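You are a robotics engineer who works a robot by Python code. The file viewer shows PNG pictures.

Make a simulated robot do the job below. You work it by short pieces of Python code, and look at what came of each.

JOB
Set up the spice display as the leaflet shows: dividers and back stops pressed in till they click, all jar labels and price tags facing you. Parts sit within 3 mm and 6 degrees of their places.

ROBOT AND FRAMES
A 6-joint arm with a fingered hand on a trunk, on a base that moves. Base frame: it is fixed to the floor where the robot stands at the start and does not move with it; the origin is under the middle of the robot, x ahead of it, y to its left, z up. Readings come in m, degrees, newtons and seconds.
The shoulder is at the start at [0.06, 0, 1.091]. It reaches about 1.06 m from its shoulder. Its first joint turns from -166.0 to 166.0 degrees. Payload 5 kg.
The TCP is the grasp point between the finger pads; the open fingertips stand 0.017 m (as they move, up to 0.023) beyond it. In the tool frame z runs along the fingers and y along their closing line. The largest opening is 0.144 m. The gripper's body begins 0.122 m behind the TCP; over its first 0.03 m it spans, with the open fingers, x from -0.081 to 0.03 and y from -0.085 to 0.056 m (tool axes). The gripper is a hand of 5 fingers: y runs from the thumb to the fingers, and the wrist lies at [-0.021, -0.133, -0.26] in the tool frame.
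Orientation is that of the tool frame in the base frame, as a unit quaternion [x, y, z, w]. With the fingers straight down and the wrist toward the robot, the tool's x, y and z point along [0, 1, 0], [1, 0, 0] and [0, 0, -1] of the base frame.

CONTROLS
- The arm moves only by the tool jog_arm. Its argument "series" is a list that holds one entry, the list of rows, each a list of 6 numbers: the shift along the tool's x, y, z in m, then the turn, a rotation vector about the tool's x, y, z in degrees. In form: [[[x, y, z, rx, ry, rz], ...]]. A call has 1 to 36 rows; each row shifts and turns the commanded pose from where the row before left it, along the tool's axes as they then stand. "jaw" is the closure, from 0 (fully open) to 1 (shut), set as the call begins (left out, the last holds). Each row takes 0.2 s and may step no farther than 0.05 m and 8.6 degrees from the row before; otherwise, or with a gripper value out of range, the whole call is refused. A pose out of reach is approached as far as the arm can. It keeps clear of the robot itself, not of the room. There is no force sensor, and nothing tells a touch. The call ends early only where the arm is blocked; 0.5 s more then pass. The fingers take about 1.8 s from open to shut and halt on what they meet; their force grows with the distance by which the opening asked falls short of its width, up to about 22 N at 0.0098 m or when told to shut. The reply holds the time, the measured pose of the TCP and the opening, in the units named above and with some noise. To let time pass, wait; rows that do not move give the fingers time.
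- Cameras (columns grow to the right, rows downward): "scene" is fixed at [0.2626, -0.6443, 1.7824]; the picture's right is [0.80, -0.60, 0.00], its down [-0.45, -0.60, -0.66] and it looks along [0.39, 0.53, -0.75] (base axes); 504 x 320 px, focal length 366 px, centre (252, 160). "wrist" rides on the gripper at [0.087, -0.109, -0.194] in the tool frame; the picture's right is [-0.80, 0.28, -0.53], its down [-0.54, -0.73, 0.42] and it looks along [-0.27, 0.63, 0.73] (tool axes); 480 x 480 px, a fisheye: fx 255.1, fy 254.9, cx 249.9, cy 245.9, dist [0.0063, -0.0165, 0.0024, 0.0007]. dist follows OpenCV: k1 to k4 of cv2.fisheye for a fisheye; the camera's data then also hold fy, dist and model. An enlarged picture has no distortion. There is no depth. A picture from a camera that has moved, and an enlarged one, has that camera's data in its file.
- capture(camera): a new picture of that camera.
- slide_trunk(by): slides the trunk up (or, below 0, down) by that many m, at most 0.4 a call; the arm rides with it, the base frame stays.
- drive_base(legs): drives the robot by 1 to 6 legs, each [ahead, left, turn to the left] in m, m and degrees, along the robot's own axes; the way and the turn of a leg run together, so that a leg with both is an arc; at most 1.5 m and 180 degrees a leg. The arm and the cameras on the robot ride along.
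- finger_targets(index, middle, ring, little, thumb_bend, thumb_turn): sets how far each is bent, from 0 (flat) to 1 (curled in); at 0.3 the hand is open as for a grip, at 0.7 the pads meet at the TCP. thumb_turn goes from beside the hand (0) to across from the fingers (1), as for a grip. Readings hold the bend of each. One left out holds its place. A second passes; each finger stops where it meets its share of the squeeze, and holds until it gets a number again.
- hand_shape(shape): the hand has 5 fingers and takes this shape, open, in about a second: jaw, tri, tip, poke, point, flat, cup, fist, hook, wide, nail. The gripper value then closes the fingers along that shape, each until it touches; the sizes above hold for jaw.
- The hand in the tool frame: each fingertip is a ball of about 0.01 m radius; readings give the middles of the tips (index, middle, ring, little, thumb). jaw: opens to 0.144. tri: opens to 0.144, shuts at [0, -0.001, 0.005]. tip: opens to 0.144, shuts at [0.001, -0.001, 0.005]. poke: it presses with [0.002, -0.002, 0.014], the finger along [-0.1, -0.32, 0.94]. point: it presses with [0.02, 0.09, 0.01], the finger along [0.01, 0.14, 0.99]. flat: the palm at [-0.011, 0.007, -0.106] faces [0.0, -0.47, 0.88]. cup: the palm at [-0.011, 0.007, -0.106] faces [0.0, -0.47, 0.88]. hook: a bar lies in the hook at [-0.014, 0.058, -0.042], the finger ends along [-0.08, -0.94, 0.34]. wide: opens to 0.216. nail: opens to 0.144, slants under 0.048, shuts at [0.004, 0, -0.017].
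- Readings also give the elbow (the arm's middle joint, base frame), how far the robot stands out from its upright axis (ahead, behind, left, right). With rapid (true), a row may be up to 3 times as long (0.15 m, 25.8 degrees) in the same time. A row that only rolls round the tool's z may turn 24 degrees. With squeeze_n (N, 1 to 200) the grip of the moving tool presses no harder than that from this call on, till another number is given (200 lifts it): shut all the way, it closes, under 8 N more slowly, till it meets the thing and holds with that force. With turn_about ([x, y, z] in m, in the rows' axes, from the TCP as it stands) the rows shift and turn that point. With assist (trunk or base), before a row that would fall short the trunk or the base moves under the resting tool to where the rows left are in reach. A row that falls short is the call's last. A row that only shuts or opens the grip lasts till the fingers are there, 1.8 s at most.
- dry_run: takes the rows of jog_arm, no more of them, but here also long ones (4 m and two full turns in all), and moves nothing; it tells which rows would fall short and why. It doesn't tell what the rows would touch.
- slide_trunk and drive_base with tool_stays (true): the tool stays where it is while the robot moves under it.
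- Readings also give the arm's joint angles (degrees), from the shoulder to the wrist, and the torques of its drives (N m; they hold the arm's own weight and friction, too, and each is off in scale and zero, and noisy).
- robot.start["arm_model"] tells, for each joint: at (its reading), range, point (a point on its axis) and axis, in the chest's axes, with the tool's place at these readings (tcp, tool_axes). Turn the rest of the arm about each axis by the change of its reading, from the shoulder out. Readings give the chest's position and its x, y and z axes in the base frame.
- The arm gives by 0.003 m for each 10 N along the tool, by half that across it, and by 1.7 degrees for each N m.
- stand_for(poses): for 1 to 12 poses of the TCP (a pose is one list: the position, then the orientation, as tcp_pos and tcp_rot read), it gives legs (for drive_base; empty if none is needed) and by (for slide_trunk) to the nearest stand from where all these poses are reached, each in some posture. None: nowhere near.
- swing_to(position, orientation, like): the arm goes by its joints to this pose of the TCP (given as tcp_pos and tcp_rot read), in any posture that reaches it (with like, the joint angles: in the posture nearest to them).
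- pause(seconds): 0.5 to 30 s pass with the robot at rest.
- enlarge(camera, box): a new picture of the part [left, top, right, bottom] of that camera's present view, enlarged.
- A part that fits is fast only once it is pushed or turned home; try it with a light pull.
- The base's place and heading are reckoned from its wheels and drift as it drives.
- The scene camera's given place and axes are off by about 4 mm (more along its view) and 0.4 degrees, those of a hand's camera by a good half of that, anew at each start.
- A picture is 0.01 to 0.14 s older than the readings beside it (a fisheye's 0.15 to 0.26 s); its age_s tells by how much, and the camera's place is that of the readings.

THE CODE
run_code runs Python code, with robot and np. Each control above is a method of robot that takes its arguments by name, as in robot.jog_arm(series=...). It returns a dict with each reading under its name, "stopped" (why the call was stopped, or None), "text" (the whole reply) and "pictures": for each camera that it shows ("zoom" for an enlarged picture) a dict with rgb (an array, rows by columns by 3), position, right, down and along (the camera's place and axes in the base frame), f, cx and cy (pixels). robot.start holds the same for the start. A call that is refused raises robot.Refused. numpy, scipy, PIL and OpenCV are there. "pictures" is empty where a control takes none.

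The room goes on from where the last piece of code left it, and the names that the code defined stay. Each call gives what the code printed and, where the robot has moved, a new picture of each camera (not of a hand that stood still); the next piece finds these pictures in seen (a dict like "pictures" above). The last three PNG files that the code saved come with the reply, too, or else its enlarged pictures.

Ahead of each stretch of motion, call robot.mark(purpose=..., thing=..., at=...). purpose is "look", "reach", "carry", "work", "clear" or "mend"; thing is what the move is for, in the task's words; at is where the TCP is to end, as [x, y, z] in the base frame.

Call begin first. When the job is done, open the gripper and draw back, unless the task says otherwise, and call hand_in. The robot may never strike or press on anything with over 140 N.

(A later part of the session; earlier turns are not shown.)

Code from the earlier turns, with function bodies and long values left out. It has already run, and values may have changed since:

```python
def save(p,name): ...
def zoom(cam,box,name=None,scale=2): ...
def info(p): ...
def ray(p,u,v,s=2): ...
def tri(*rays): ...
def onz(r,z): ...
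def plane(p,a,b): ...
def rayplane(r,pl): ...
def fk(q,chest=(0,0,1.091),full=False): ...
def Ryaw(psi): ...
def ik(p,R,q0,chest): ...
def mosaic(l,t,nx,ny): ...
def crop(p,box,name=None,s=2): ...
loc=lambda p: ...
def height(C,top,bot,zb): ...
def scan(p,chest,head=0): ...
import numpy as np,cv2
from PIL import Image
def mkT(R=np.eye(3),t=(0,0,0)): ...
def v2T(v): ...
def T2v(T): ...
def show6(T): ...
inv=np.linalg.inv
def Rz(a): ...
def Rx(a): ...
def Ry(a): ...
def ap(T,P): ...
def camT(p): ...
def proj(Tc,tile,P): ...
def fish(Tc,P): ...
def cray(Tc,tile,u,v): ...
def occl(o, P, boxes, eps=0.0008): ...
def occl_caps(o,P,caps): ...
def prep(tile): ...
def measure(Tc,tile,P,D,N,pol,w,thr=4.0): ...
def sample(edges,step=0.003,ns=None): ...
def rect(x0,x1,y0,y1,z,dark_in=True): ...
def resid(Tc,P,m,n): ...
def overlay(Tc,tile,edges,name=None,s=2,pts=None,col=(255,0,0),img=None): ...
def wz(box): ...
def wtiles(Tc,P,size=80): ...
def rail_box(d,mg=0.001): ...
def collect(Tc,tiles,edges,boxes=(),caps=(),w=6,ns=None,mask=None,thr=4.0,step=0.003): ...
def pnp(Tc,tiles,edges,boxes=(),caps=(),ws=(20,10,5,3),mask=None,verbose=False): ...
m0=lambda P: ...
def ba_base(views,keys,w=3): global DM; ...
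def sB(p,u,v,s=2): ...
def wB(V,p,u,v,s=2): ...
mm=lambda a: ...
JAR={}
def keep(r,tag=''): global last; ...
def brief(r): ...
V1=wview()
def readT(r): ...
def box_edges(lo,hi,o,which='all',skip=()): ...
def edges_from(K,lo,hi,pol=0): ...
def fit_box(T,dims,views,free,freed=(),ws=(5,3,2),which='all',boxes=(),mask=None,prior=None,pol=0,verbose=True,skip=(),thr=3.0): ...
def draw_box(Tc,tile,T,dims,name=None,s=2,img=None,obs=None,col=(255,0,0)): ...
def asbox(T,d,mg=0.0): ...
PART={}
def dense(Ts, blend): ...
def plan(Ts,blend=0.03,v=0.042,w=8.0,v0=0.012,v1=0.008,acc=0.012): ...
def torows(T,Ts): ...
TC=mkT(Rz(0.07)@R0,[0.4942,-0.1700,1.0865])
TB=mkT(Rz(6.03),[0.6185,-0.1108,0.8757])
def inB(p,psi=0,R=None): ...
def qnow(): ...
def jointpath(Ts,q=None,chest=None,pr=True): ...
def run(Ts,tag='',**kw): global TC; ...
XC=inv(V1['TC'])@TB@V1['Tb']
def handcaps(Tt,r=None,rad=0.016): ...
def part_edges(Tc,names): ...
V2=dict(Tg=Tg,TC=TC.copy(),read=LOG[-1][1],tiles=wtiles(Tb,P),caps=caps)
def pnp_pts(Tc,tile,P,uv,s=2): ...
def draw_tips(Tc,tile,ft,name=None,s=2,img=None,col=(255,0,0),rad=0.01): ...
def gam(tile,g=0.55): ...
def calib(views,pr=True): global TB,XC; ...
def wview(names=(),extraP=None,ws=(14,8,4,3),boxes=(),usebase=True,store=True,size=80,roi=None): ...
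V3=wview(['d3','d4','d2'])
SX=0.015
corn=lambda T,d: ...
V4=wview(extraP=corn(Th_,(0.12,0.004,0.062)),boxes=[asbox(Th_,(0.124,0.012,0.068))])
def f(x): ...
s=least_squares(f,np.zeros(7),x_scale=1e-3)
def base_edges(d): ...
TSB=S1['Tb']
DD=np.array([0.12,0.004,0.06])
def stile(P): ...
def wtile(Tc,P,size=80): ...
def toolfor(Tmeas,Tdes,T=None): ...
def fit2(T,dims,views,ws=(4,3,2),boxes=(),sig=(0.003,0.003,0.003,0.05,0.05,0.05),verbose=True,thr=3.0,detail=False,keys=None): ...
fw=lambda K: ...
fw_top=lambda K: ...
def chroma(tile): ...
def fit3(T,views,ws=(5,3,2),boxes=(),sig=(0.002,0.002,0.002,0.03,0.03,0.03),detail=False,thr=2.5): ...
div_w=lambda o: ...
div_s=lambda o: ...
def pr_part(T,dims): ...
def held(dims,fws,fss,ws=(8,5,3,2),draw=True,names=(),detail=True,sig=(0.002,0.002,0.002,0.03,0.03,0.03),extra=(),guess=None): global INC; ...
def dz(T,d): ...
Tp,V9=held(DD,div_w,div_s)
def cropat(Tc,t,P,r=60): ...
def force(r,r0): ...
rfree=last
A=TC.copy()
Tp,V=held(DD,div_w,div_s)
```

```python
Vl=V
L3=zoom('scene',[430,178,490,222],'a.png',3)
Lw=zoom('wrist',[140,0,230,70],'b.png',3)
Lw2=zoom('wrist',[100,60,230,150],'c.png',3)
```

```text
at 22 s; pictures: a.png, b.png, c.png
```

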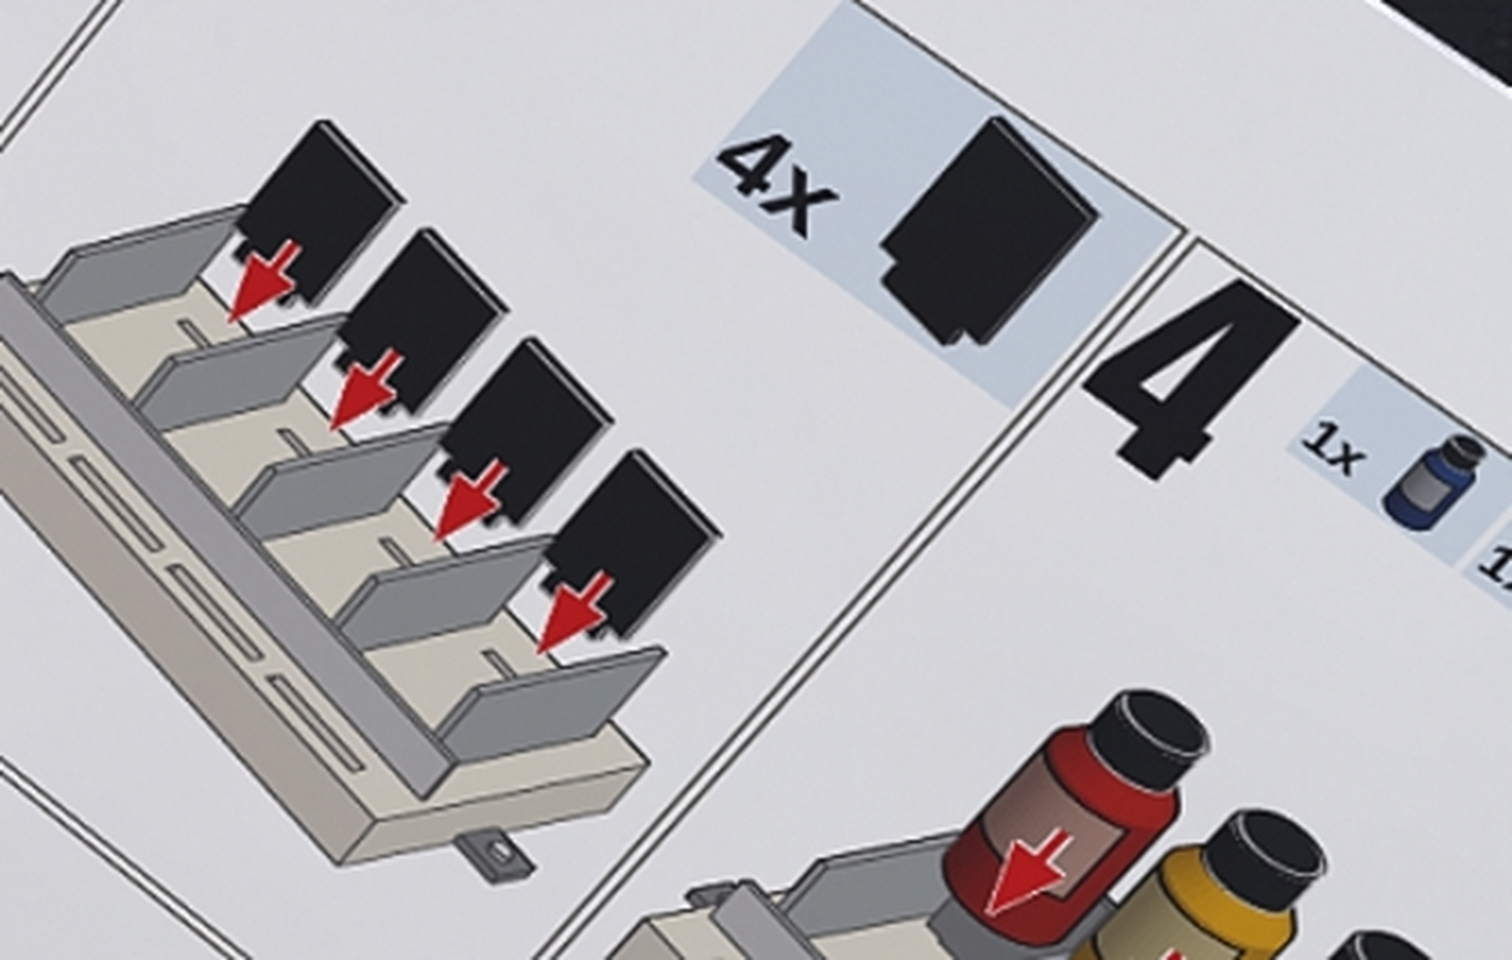

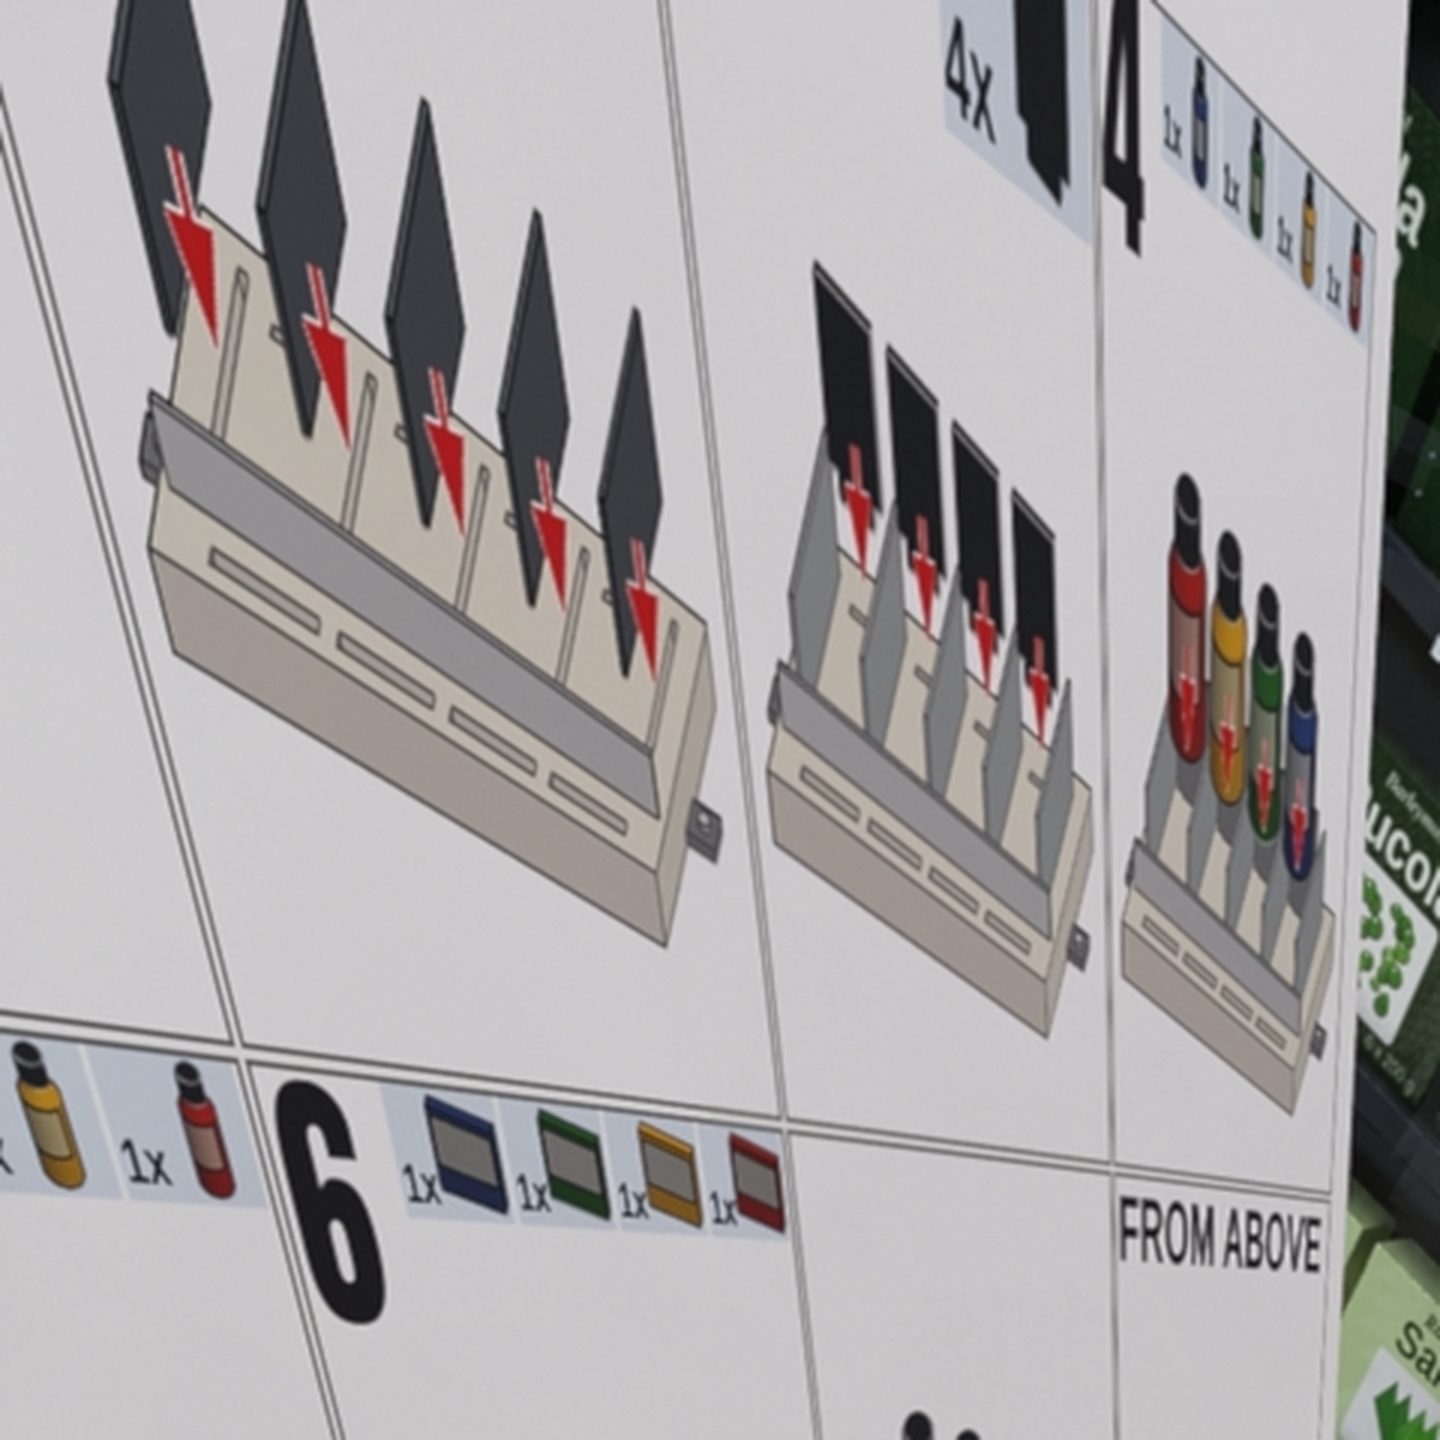

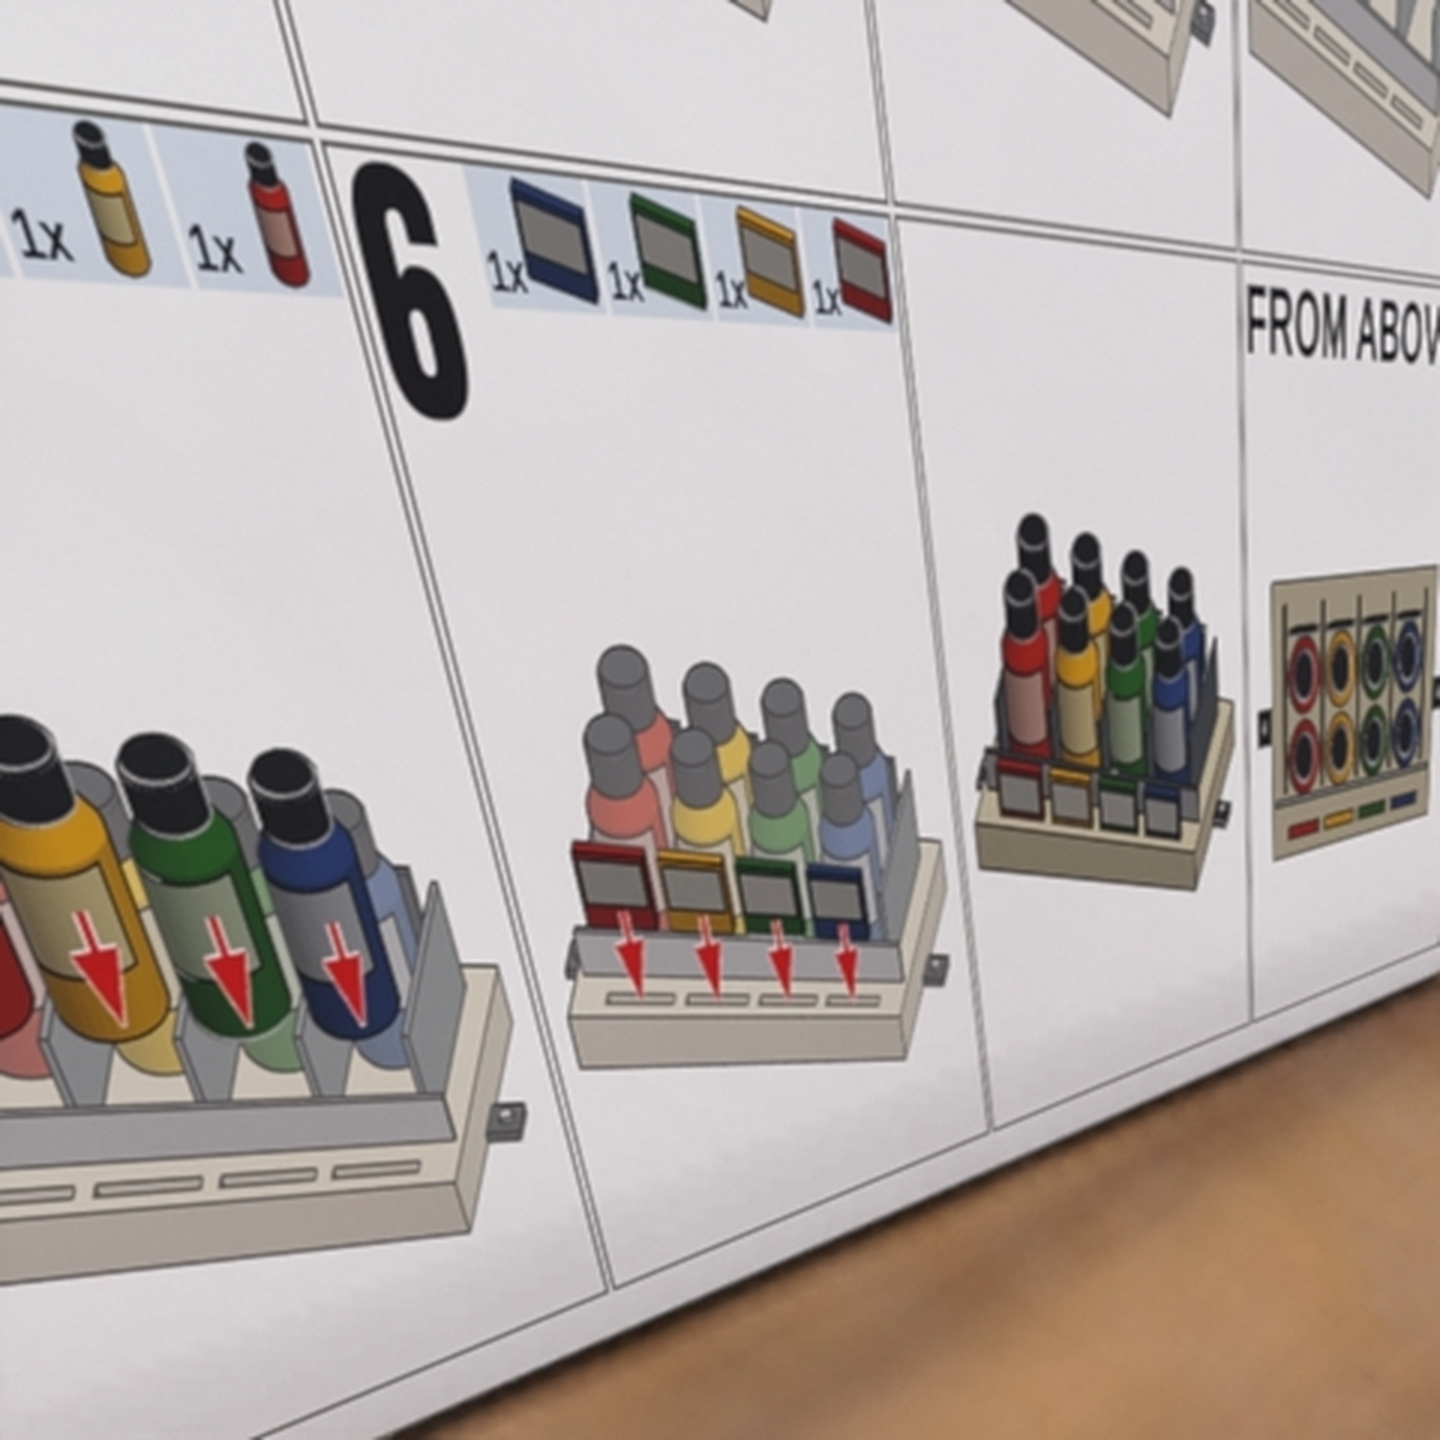

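```python
ML=mosaic(328,105,3,4)
# panel crossings in the wrist tile and rough places in the scene
pw=[wB(Vl,Lw2,318,133,3),wB(Vl,Lw2,890,210,3),wB(Vl,Lw2,1240,257,3),wB(Vl,Lw2,610,1290,3),wB(Vl,Lw2,991,1131,3)]
def s_orig(l,t,k,u,v): return cray(TSB,dict(f=366.32,cx=252,cy=160),l+u/k,t+v/k)
Lb=zoom('scene',[355,183,439,246]);Lc=zoom('scene',[405,230,489,290]);La=zoom('scene',[328,155,412,208])
ps=[sB(La,647,277),sB(Lb,651,191),sB(Lb,964,466),sB(Lb,103,297),sB(Lb,372,542)]
X=[]
for a,b in zip(pw,ps): x,e=tri(a,b);X.append(x);print(mm(x),e)
X=np.array(X);c0=X.mean(0);u,s,vt=np.linalg.svd(X-c0);nrm=vt[2];print(s)
eu=np.cross([0,0,1],nrm);eu/=np.linalg.norm(eu);eu*=np.sign(eu@(X[2]-X[0]));ev=np.cross(nrm,eu);ev*=np.sign(ev@(X[3]-X[0]))
print(np.c_[(X-X[0])@eu,(X-X[0])@ev])
def flat(Tc,tile,u0,u1,v0,v1,res=0.0001):
    U,Vv=np.meshgrid(np.arange(u0,u1,res),np.arange(v0,v1,res));P=X[0]-nrm*((X[0]-c0)@nrm)+U[...,None]*eu+Vv[...,None]*ev
    q=proj(Tc,tile,P)-0.5;return cv2.remap(tile['rgb'],q[...,0].astype(np.float32),q[...,1].astype(np.float32),cv2.INTER_CUBIC)
wdt=(X[1]-X[0])@eu;print(wdt)
F3=flat(TSB,ML,wdt,2*wdt,-0.09,0,0.00008);Image.fromarray(F3).save('a.png')
FA=flat(TSB,ML,2*wdt,3*wdt,0.02,0.11,0.00008);Image.fromarray(FA).save('b.png')
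F2=flat(TSB,ML,0,wdt,-0.09,0,0.00008);Image.fromarray(F2).save('c.png')
```

```text
Traceback (most recent call last):
  File "code45", line 2, in <module>
    ML=mosaic(328,105,3,4)
  File "code9", line 8, in mosaic
    p=robot.enlarge(camera='scene',box=[l+84*i,t+53*j,l+84*(i+1),t+53*(j+1)])['pictures']['zoom']
      ~~~~~~~~~~~~~^^^^^^^^^^^^^^^^^^^^^^^^^^^^^^^^^^^^^^^^^^^^^^^^^^^^^^^^^^
Refused: 580 is not a number from 0 to 504
at 22 s; pictures: 286_zoom.png, 287_zoom.png
```

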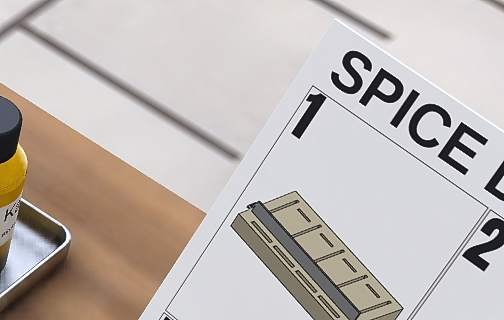

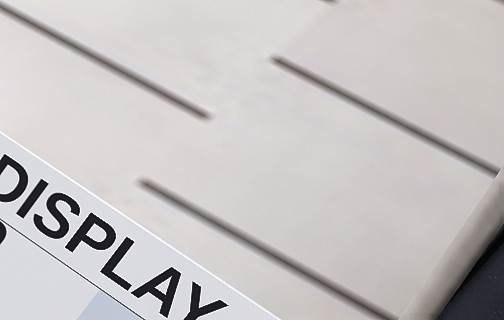

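```python
ML=mosaic(336,130,2,3)
pw=[wB(Vl,Lw2,318,133,3),wB(Vl,Lw2,890,210,3),wB(Vl,Lw2,1240,257,3),wB(Vl,Lw2,610,1290,3),wB(Vl,Lw2,991,1131,3)]
Lb=zoom('scene',[355,183,439,246]);La=zoom('scene',[328,155,412,208])
ps=[sB(La,647,277),sB(Lb,651,191),sB(Lb,964,466),sB(Lb,103,297),sB(Lb,372,542)]
X=[]
for a,b in zip(pw,ps): x,e=tri(a,b);X.append(x);print(mm(x),e)
X=np.array(X);c0=X.mean(0);u,s,vt=np.linalg.svd(X-c0);nrm=vt[2];print(s)
eu=np.cross([0,0,1],nrm);eu/=np.linalg.norm(eu);eu*=np.sign(eu@(X[2]-X[0]));ev=np.cross(nrm,eu);ev*=np.sign(ev@(X[3]-X[0]))
print(np.c_[(X-X[0])@eu,(X-X[0])@ev])
def flat(Tc,tile,u0,u1,v0,v1,res=0.0001):
    U,Vv=np.meshgrid(np.arange(u0,u1,res),np.arange(v0,v1,res));P=X[0]-nrm*((X[0]-c0)@nrm)+U[...,None]*eu+Vv[...,None]*ev
    q=proj(Tc,tile,P)-0.5;return cv2.remap(tile['rgb'],q[...,0].astype(np.float32),q[...,1].astype(np.float32),cv2.INTER_CUBIC)
wdt=(X[1]-X[0])@eu;print(wdt)
F3=flat(TSB,ML,wdt,2*wdt,-0.09,0,0.00008);Image.fromarray(F3).save('a.png')
FA=flat(TSB,ML,2*wdt,3*wdt,0.02,0.11,0.00008);Image.fromarray(FA).save('b.png')
F2=flat(TSB,ML,0,wdt,-0.09,0,0.00008);Image.fromarray(F2).save('c.png')
```

```text
[ 284.3 -251.5   95.6] [0.0003, 0.0003]
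[ 273.6 -351.6   95.1] [0.0001, 0.0001]
[ 259.3 -448.5   95.2] [0.0016, 0.0016]
[ 219.8 -244.8  -19. ] [0.0003, 0.0003]
[ 208.4 -344.7  -18.4] [0.0003, 0.0003]
[0.1801 0.1256 0.0016]
[[ 0.      0.    ]
 [ 0.1007 -0.0004]
 [ 0.1986  0.0006]
 [ 0.0013  0.1316]
 [ 0.1019  0.1307]]
0.10071780823640222
at 22 s; pictures: a.png, b.png, c.png
```

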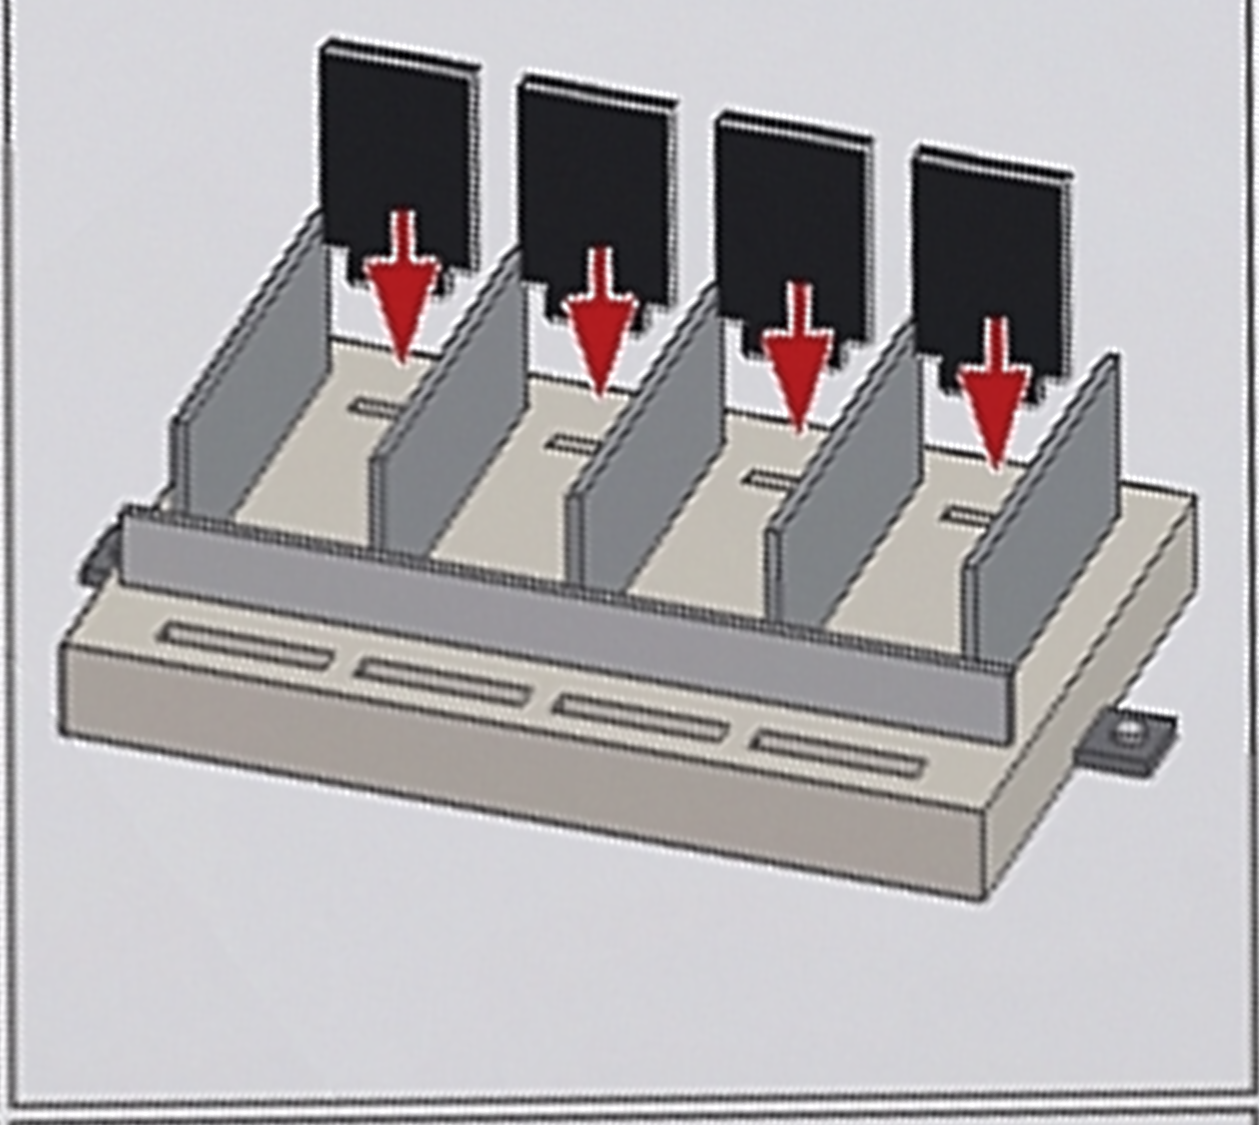

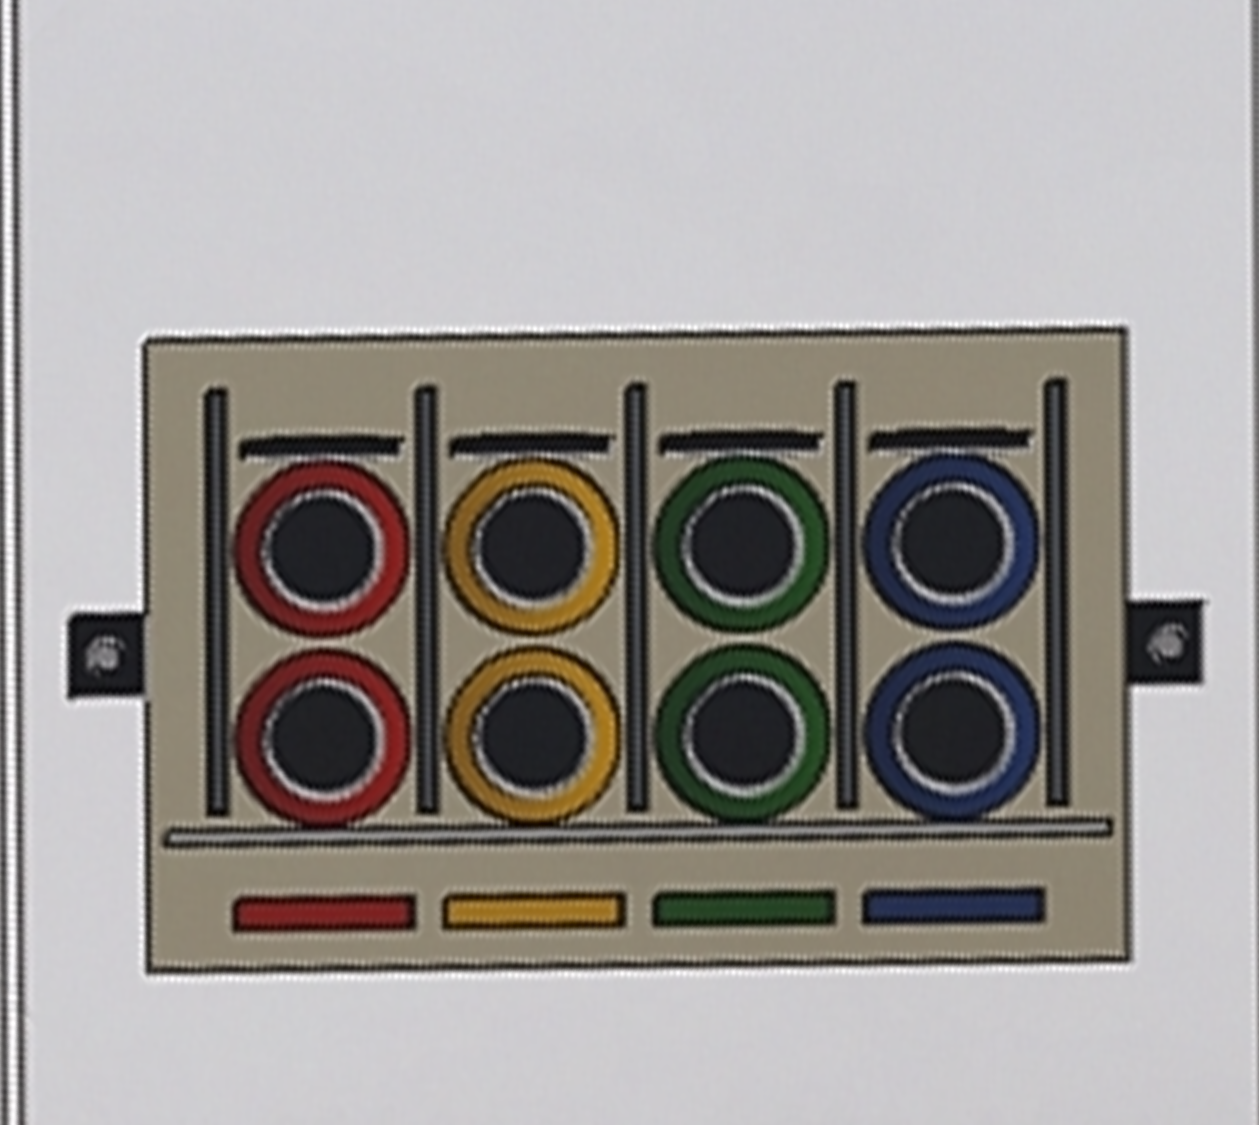

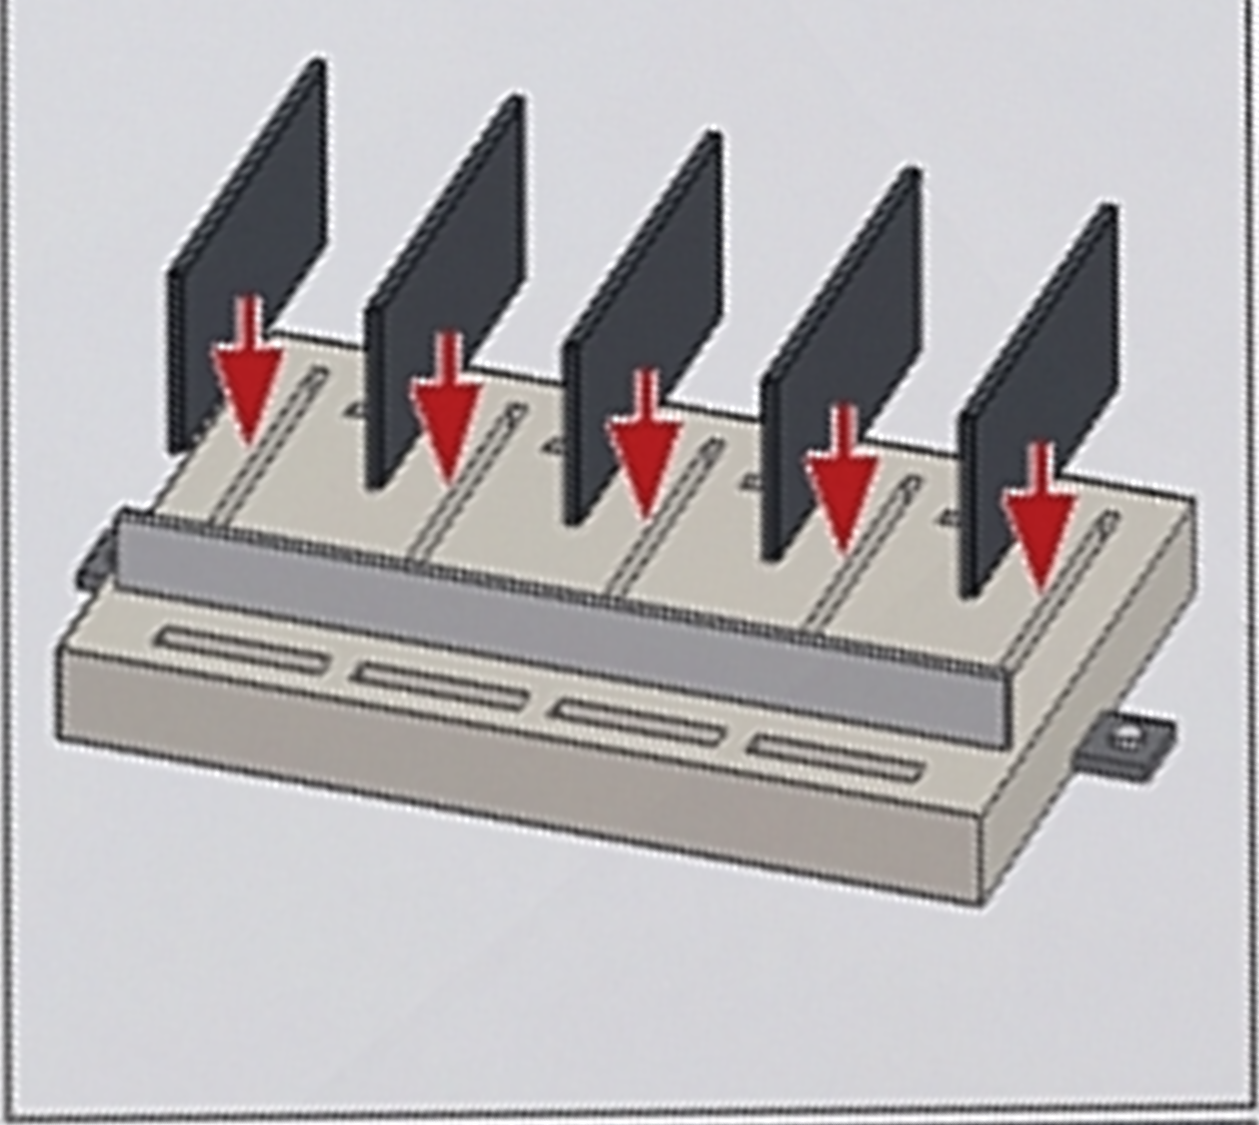

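```python
PART['D5']=[mkT(np.eye(3),[SX,-0.12,0.052]),DD.copy()]
calib([V1,V2,V3,V4,V9])
INH=v2T(np.r_[0.0,0.00085,-0.008,np.radians([2.2,0.4,3.4])])@mkT(Rx(180))   # divider in the tool
def tool_at(Tpart,inh): return TB@Tpart@inv(inh)
def next_pick(name,inh,thing,prev,jaw=0.86,zc=0.082):
    Tg_=tool_at(PART[name][0],inh);cur=(inv(TB)@TC)[:3,3];g=(inv(TB)@Tg_)[:3,3]
    W1=dz(TC,zc-cur[2]);W2=dz(Tg_,zc-g[2])
    Ts=plan([TC,W1,W2,Tg_],blend=[(0.016,0.05),(0.05,0.022)],v0=0.010,v1=0.007)
    jointpath(Ts);dr=robot.dry_run(series=[torows(TC,Ts)])['text'].split('\n')[0];assert dr.startswith('every'),dr
    robot.mark(purpose='clear',thing=prev,at=list(W1[:3,3]))
    run([TC],'open',jaw=jaw)
    robot.mark(purpose='reach',thing=thing,at=list(Tg_[:3,3]))
    run(Ts,'reach '+name)
    return Ts
Ts=next_pick('d4',INH,'second divider','first divider',zc=0.092)
print(np.array([mm((inv(TB)@T)[:3,3]) for T in Ts]))
zoom('wrist',[150,220,340,410],'b.png');
```

```text
X [  82.1 -102.9 -186.5] dX [ 1.49  1.2  10.71 -0.03  0.21  0.08] TB [ 626.19 -117.08  868.21    0.03    0.02    5.86]
   [-0.01  0.29  0.43  0.06 -0.05  0.06]
   [-0.23 -0.12 -0.27 -0.02  0.15 -0.13]
   [-0.    0.26 -0.48 -0.23 -0.01  0.08]
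   [-0.09  0.19  0.28  0.03 -0.05 -0.02]
   [ 0.06 -0.37  0.02  0.14 -0.05  0.04]
rows 17 end [-29.  30.  98. -63.  86. 104.] max step [5. 3. 4. 2. 4. 3.] min|j5| 49.0 elbow 97.0 115.0 err 0.0
open t 23.2 stopped None read-cmd(tool) [-0.68  1.35 -1.73  0.25  0.17  0.06] w 0.0204 q [ 19.4  17.6 114.3 -68.4  49.1  89.2] chest z 1.0906
reach d4 t 27.7 stopped None read-cmd(tool) [-0.56 -0.57  0.3  -0.21 -0.17  0.31] w 0.0205 q [-29.   29.7  98.7 -63.4  85.7 103.9] chest z 1.0903
[[  14.4 -120.2   57.1]
 [  14.4 -120.2   76.2]
 [  18.4  -99.6   90. ]
 [  25.   -65.    92. ]
 [  32.7  -24.7   92. ]
 [  40.4   15.9   92. ]
 [  48.1   56.4   92. ]
 [  55.8   96.9   92. ]
 [  63.6  137.4   92. ]
 [  71.3  178.    92. ]
 [  79.   218.2   92. ]
 [  85.8  254.3   92. ]
 [  91.6  284.3   87.9]
 [  94.6  300.2   70.9]
 [  94.6  300.2   51.6]
 [  94.6  300.2   38. ]
 [  94.6  300.2   30.3]]
at 28 s; pictures: scene, wrist, b.png
```

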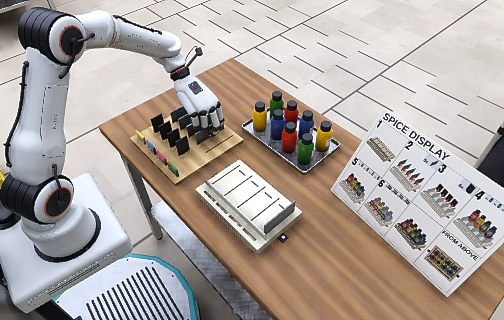

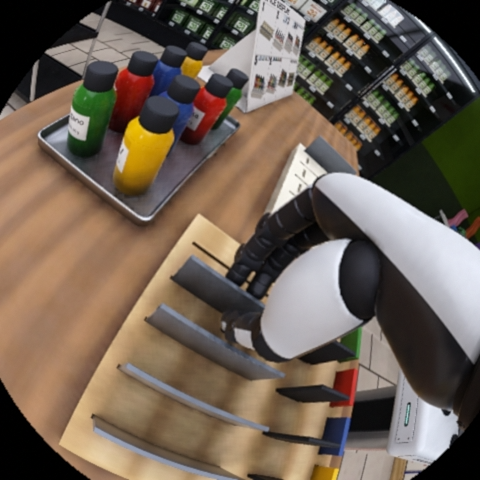

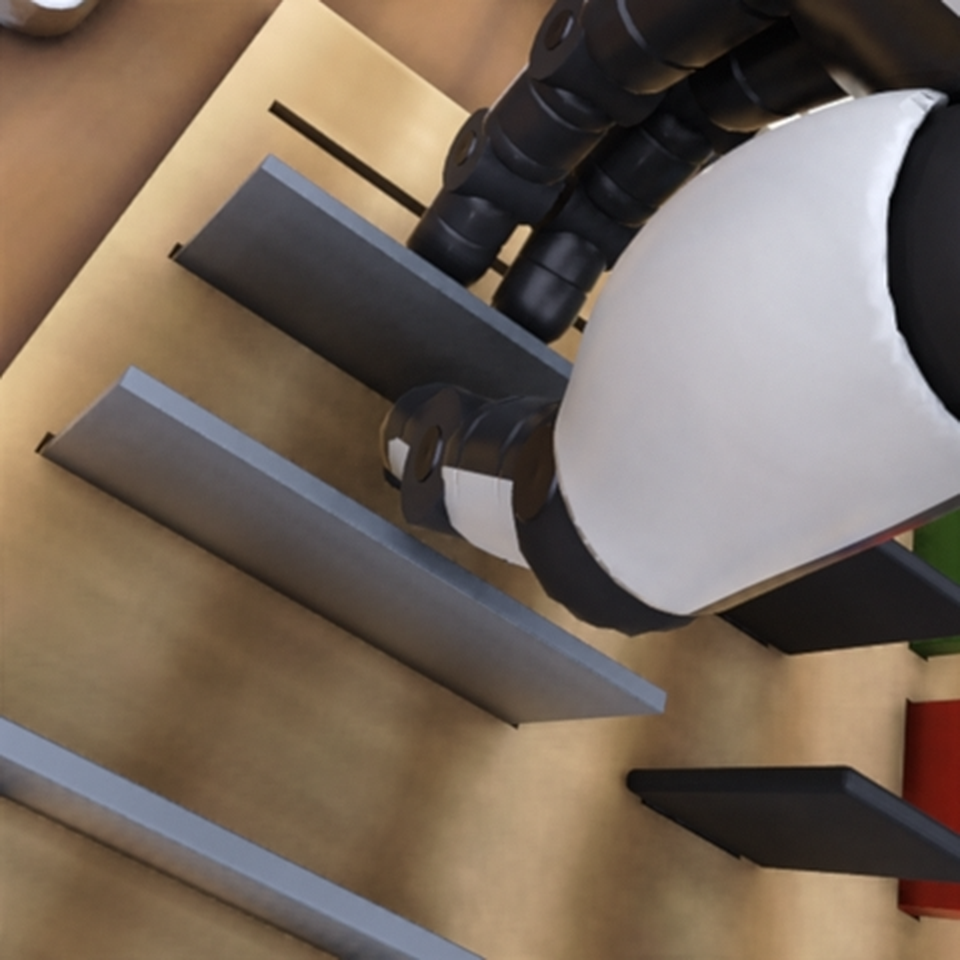

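```python
def carry_plate(Tdes,inh,thing,zc,settle=2,down=0.02,home=0.014):
    Tg_=tool_at(Tdes,inh);cur=(inv(TB)@TC)[:3,3];g=(inv(TB)@Tg_)[:3,3]
    Ts=plan([TC,dz(TC,zc-cur[2]),dz(Tg_,zc-g[2]),Tg_],blend=[(0.035,0.05),(0.05,down)],v0=0.008,v1=0.005)
    jointpath(Ts);dr=robot.dry_run(series=[torows(TC,Ts)])['text'].split('\n')[0];assert dr.startswith('every'),dr
    robot.mark(purpose='carry',thing=thing,at=list(dz(Tg_,-home)[:3,3]))
    run(Ts+[Tg_]*settle,'carry');return Ts
run([TC],'close',jaw=1.0);print(last['fingertips'])
del PART['d4']
Vj4=wview(['d3','d2','d1'],store=False)
def jar_tiles(V,names=None):
    out={}
    for n,p in JAR.items():
        if names and n not in names: continue
        P=np.array([p+[dx,dy,dz_] for dx in(-.025,.025) for dy in(-.025,.025) for dz_ in(-0.025,-0.095)])
        uv=fish(V['Tb'],P)
        if (uv>0).all() and (uv<480).all(): out[n]=wtile(V['Tb'],P,60)
    V['jt']=out;return out
jar_tiles(Vj4);JV=[Vj4]
Tdes=mkT(np.eye(3),[SX,-0.06,0.064])
Ts=carry_plate(Tdes,INH,'second divider',0.098)
INC=inv(XC)@INH
Tp,V=held(DD,div_w,div_s,ws=(14,8,5,3,2))
```

```text
close t 29.0 stopped None read-cmd(tool) [-0.71 -0.3   0.41 -0.21 -0.17  0.31] w 0.0017 q [-29.   29.7  98.7 -63.4  85.7 103.9] chest z 1.0902
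[[0.013, 0.0089, 0.0048], [-0.0128, 0.0079, 0.0053], [-0.0355, -0.0106, -0.0808], [-0.052, -0.0109, -0.0907], [0.0003, -0.012, 0.0044]]
wrist pnp n 857 med 0.5 inl 0.65 tool-cmd (tool axes) [-0.72 -0.81 -0.26 -0.11 -0.15  0.01] tiles 9
rows 16 end [ 12.  14. 118. -69.  55.  92.] max step [5. 3. 4. 1. 4. 3.] min|j5| 55.0 elbow 97.0 118.0 err 0.0
carry t 33.7 stopped None read-cmd(tool) [-1.81  0.49 -0.32 -0.21 -0.17  0.31] w 0.0 q [ 12.3  13.7 118.3 -68.8  54.6  92.2] chest z 1.0897
wrist pnp n 1174 med 0.18 inl 1.0 tool-cmd (tool axes) [-0.45 -0.19 -0.49 -0.11 -0.13  0.05] tiles 11
   edges [(0, 0, 51, 0.0, 1.0), (0, 1, 51, -0.0, 1.0), (0, 2, 40, 0.1, 0.8), (0, 3, 54, -0.1, 1.0), (1, 0, 4, -0.4, 1.0), (1, 1, 3, 0.1, 1.0), (1, 2, 37, 0.4, 1.0), (1, 3, 2, 0.3, 1.0)]
   part [ 16.02 -59.43  64.98   0.26  -1.1   -0.1 ] bottom ends [[-42.82, -59.04, 3.84], [77.16, -59.26, 6.14]]
   change in hand [ 1.47  0.38  0.5   0.38 -1.22 -0.05]  in tool [ 1.48  0.58 -8.52  2.54  1.63  3.47]
at 34 s; pictures: scene, wrist, a.png
```

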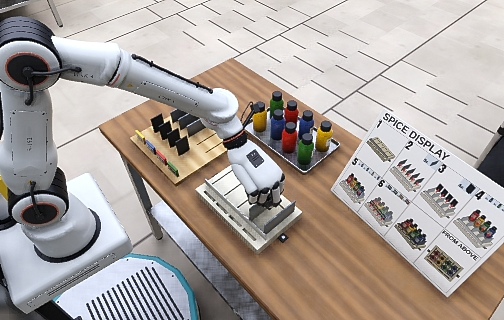

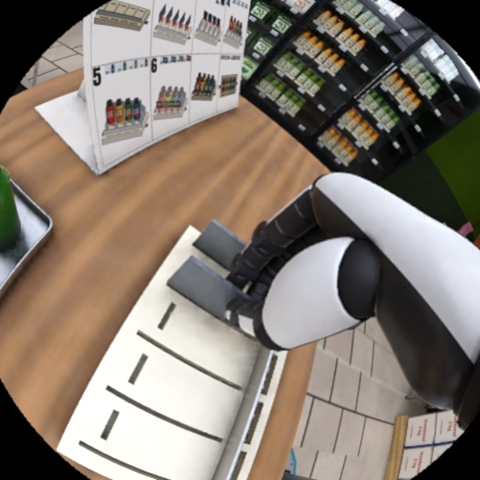

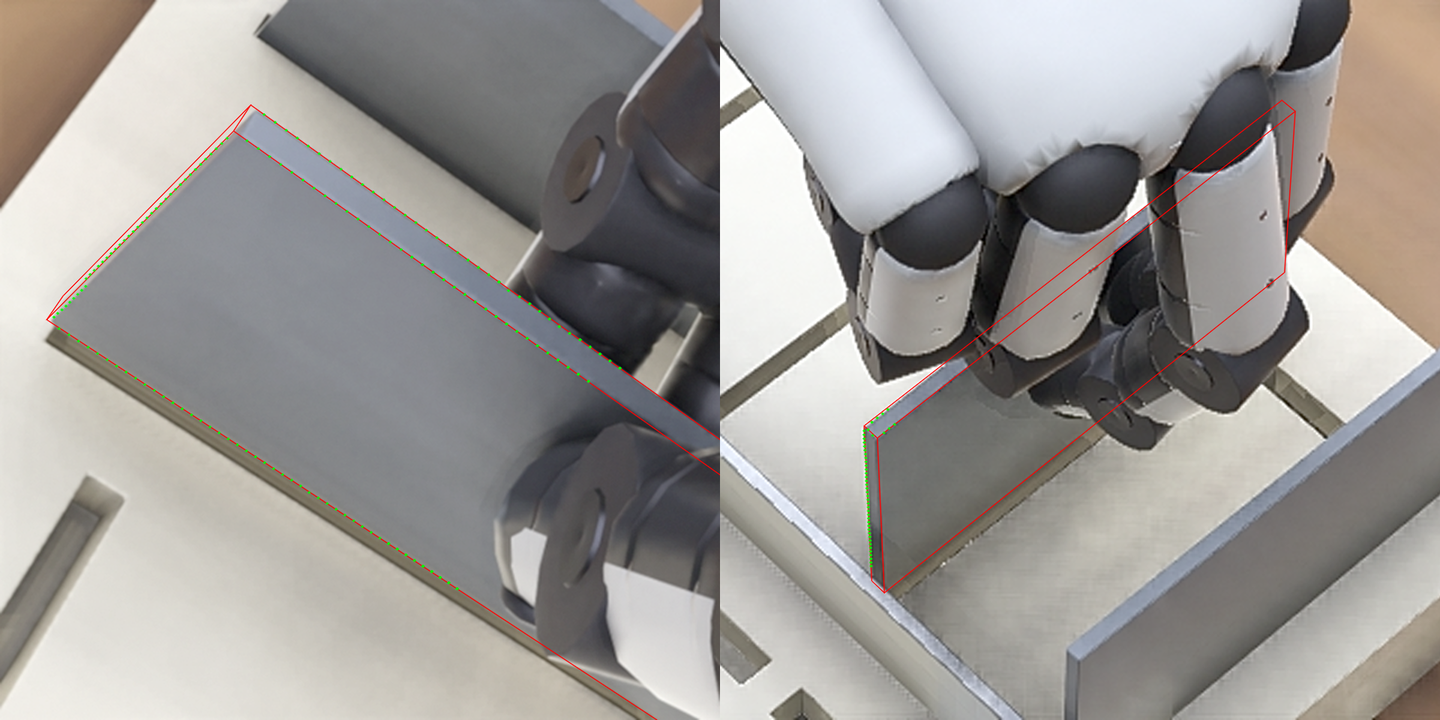

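```python
Wt=V['Wx'][0]
c=crop({k:v for k,v in Wt.items() if k not in('g','ct')},(15,55,195,235))
Image.fromarray(cv2.resize(c['rgb'],None,fx=6,fy=6,interpolation=cv2.INTER_CUBIC)).save('a.png')
Image.fromarray(cv2.resize(gam(V['Sx'])['rgb'][150:290,140:280],None,fx=7,fy=7,interpolation=cv2.INTER_CUBIC)).save('b.png')
```

```text
at 34 s; pictures: a.png, b.png
```

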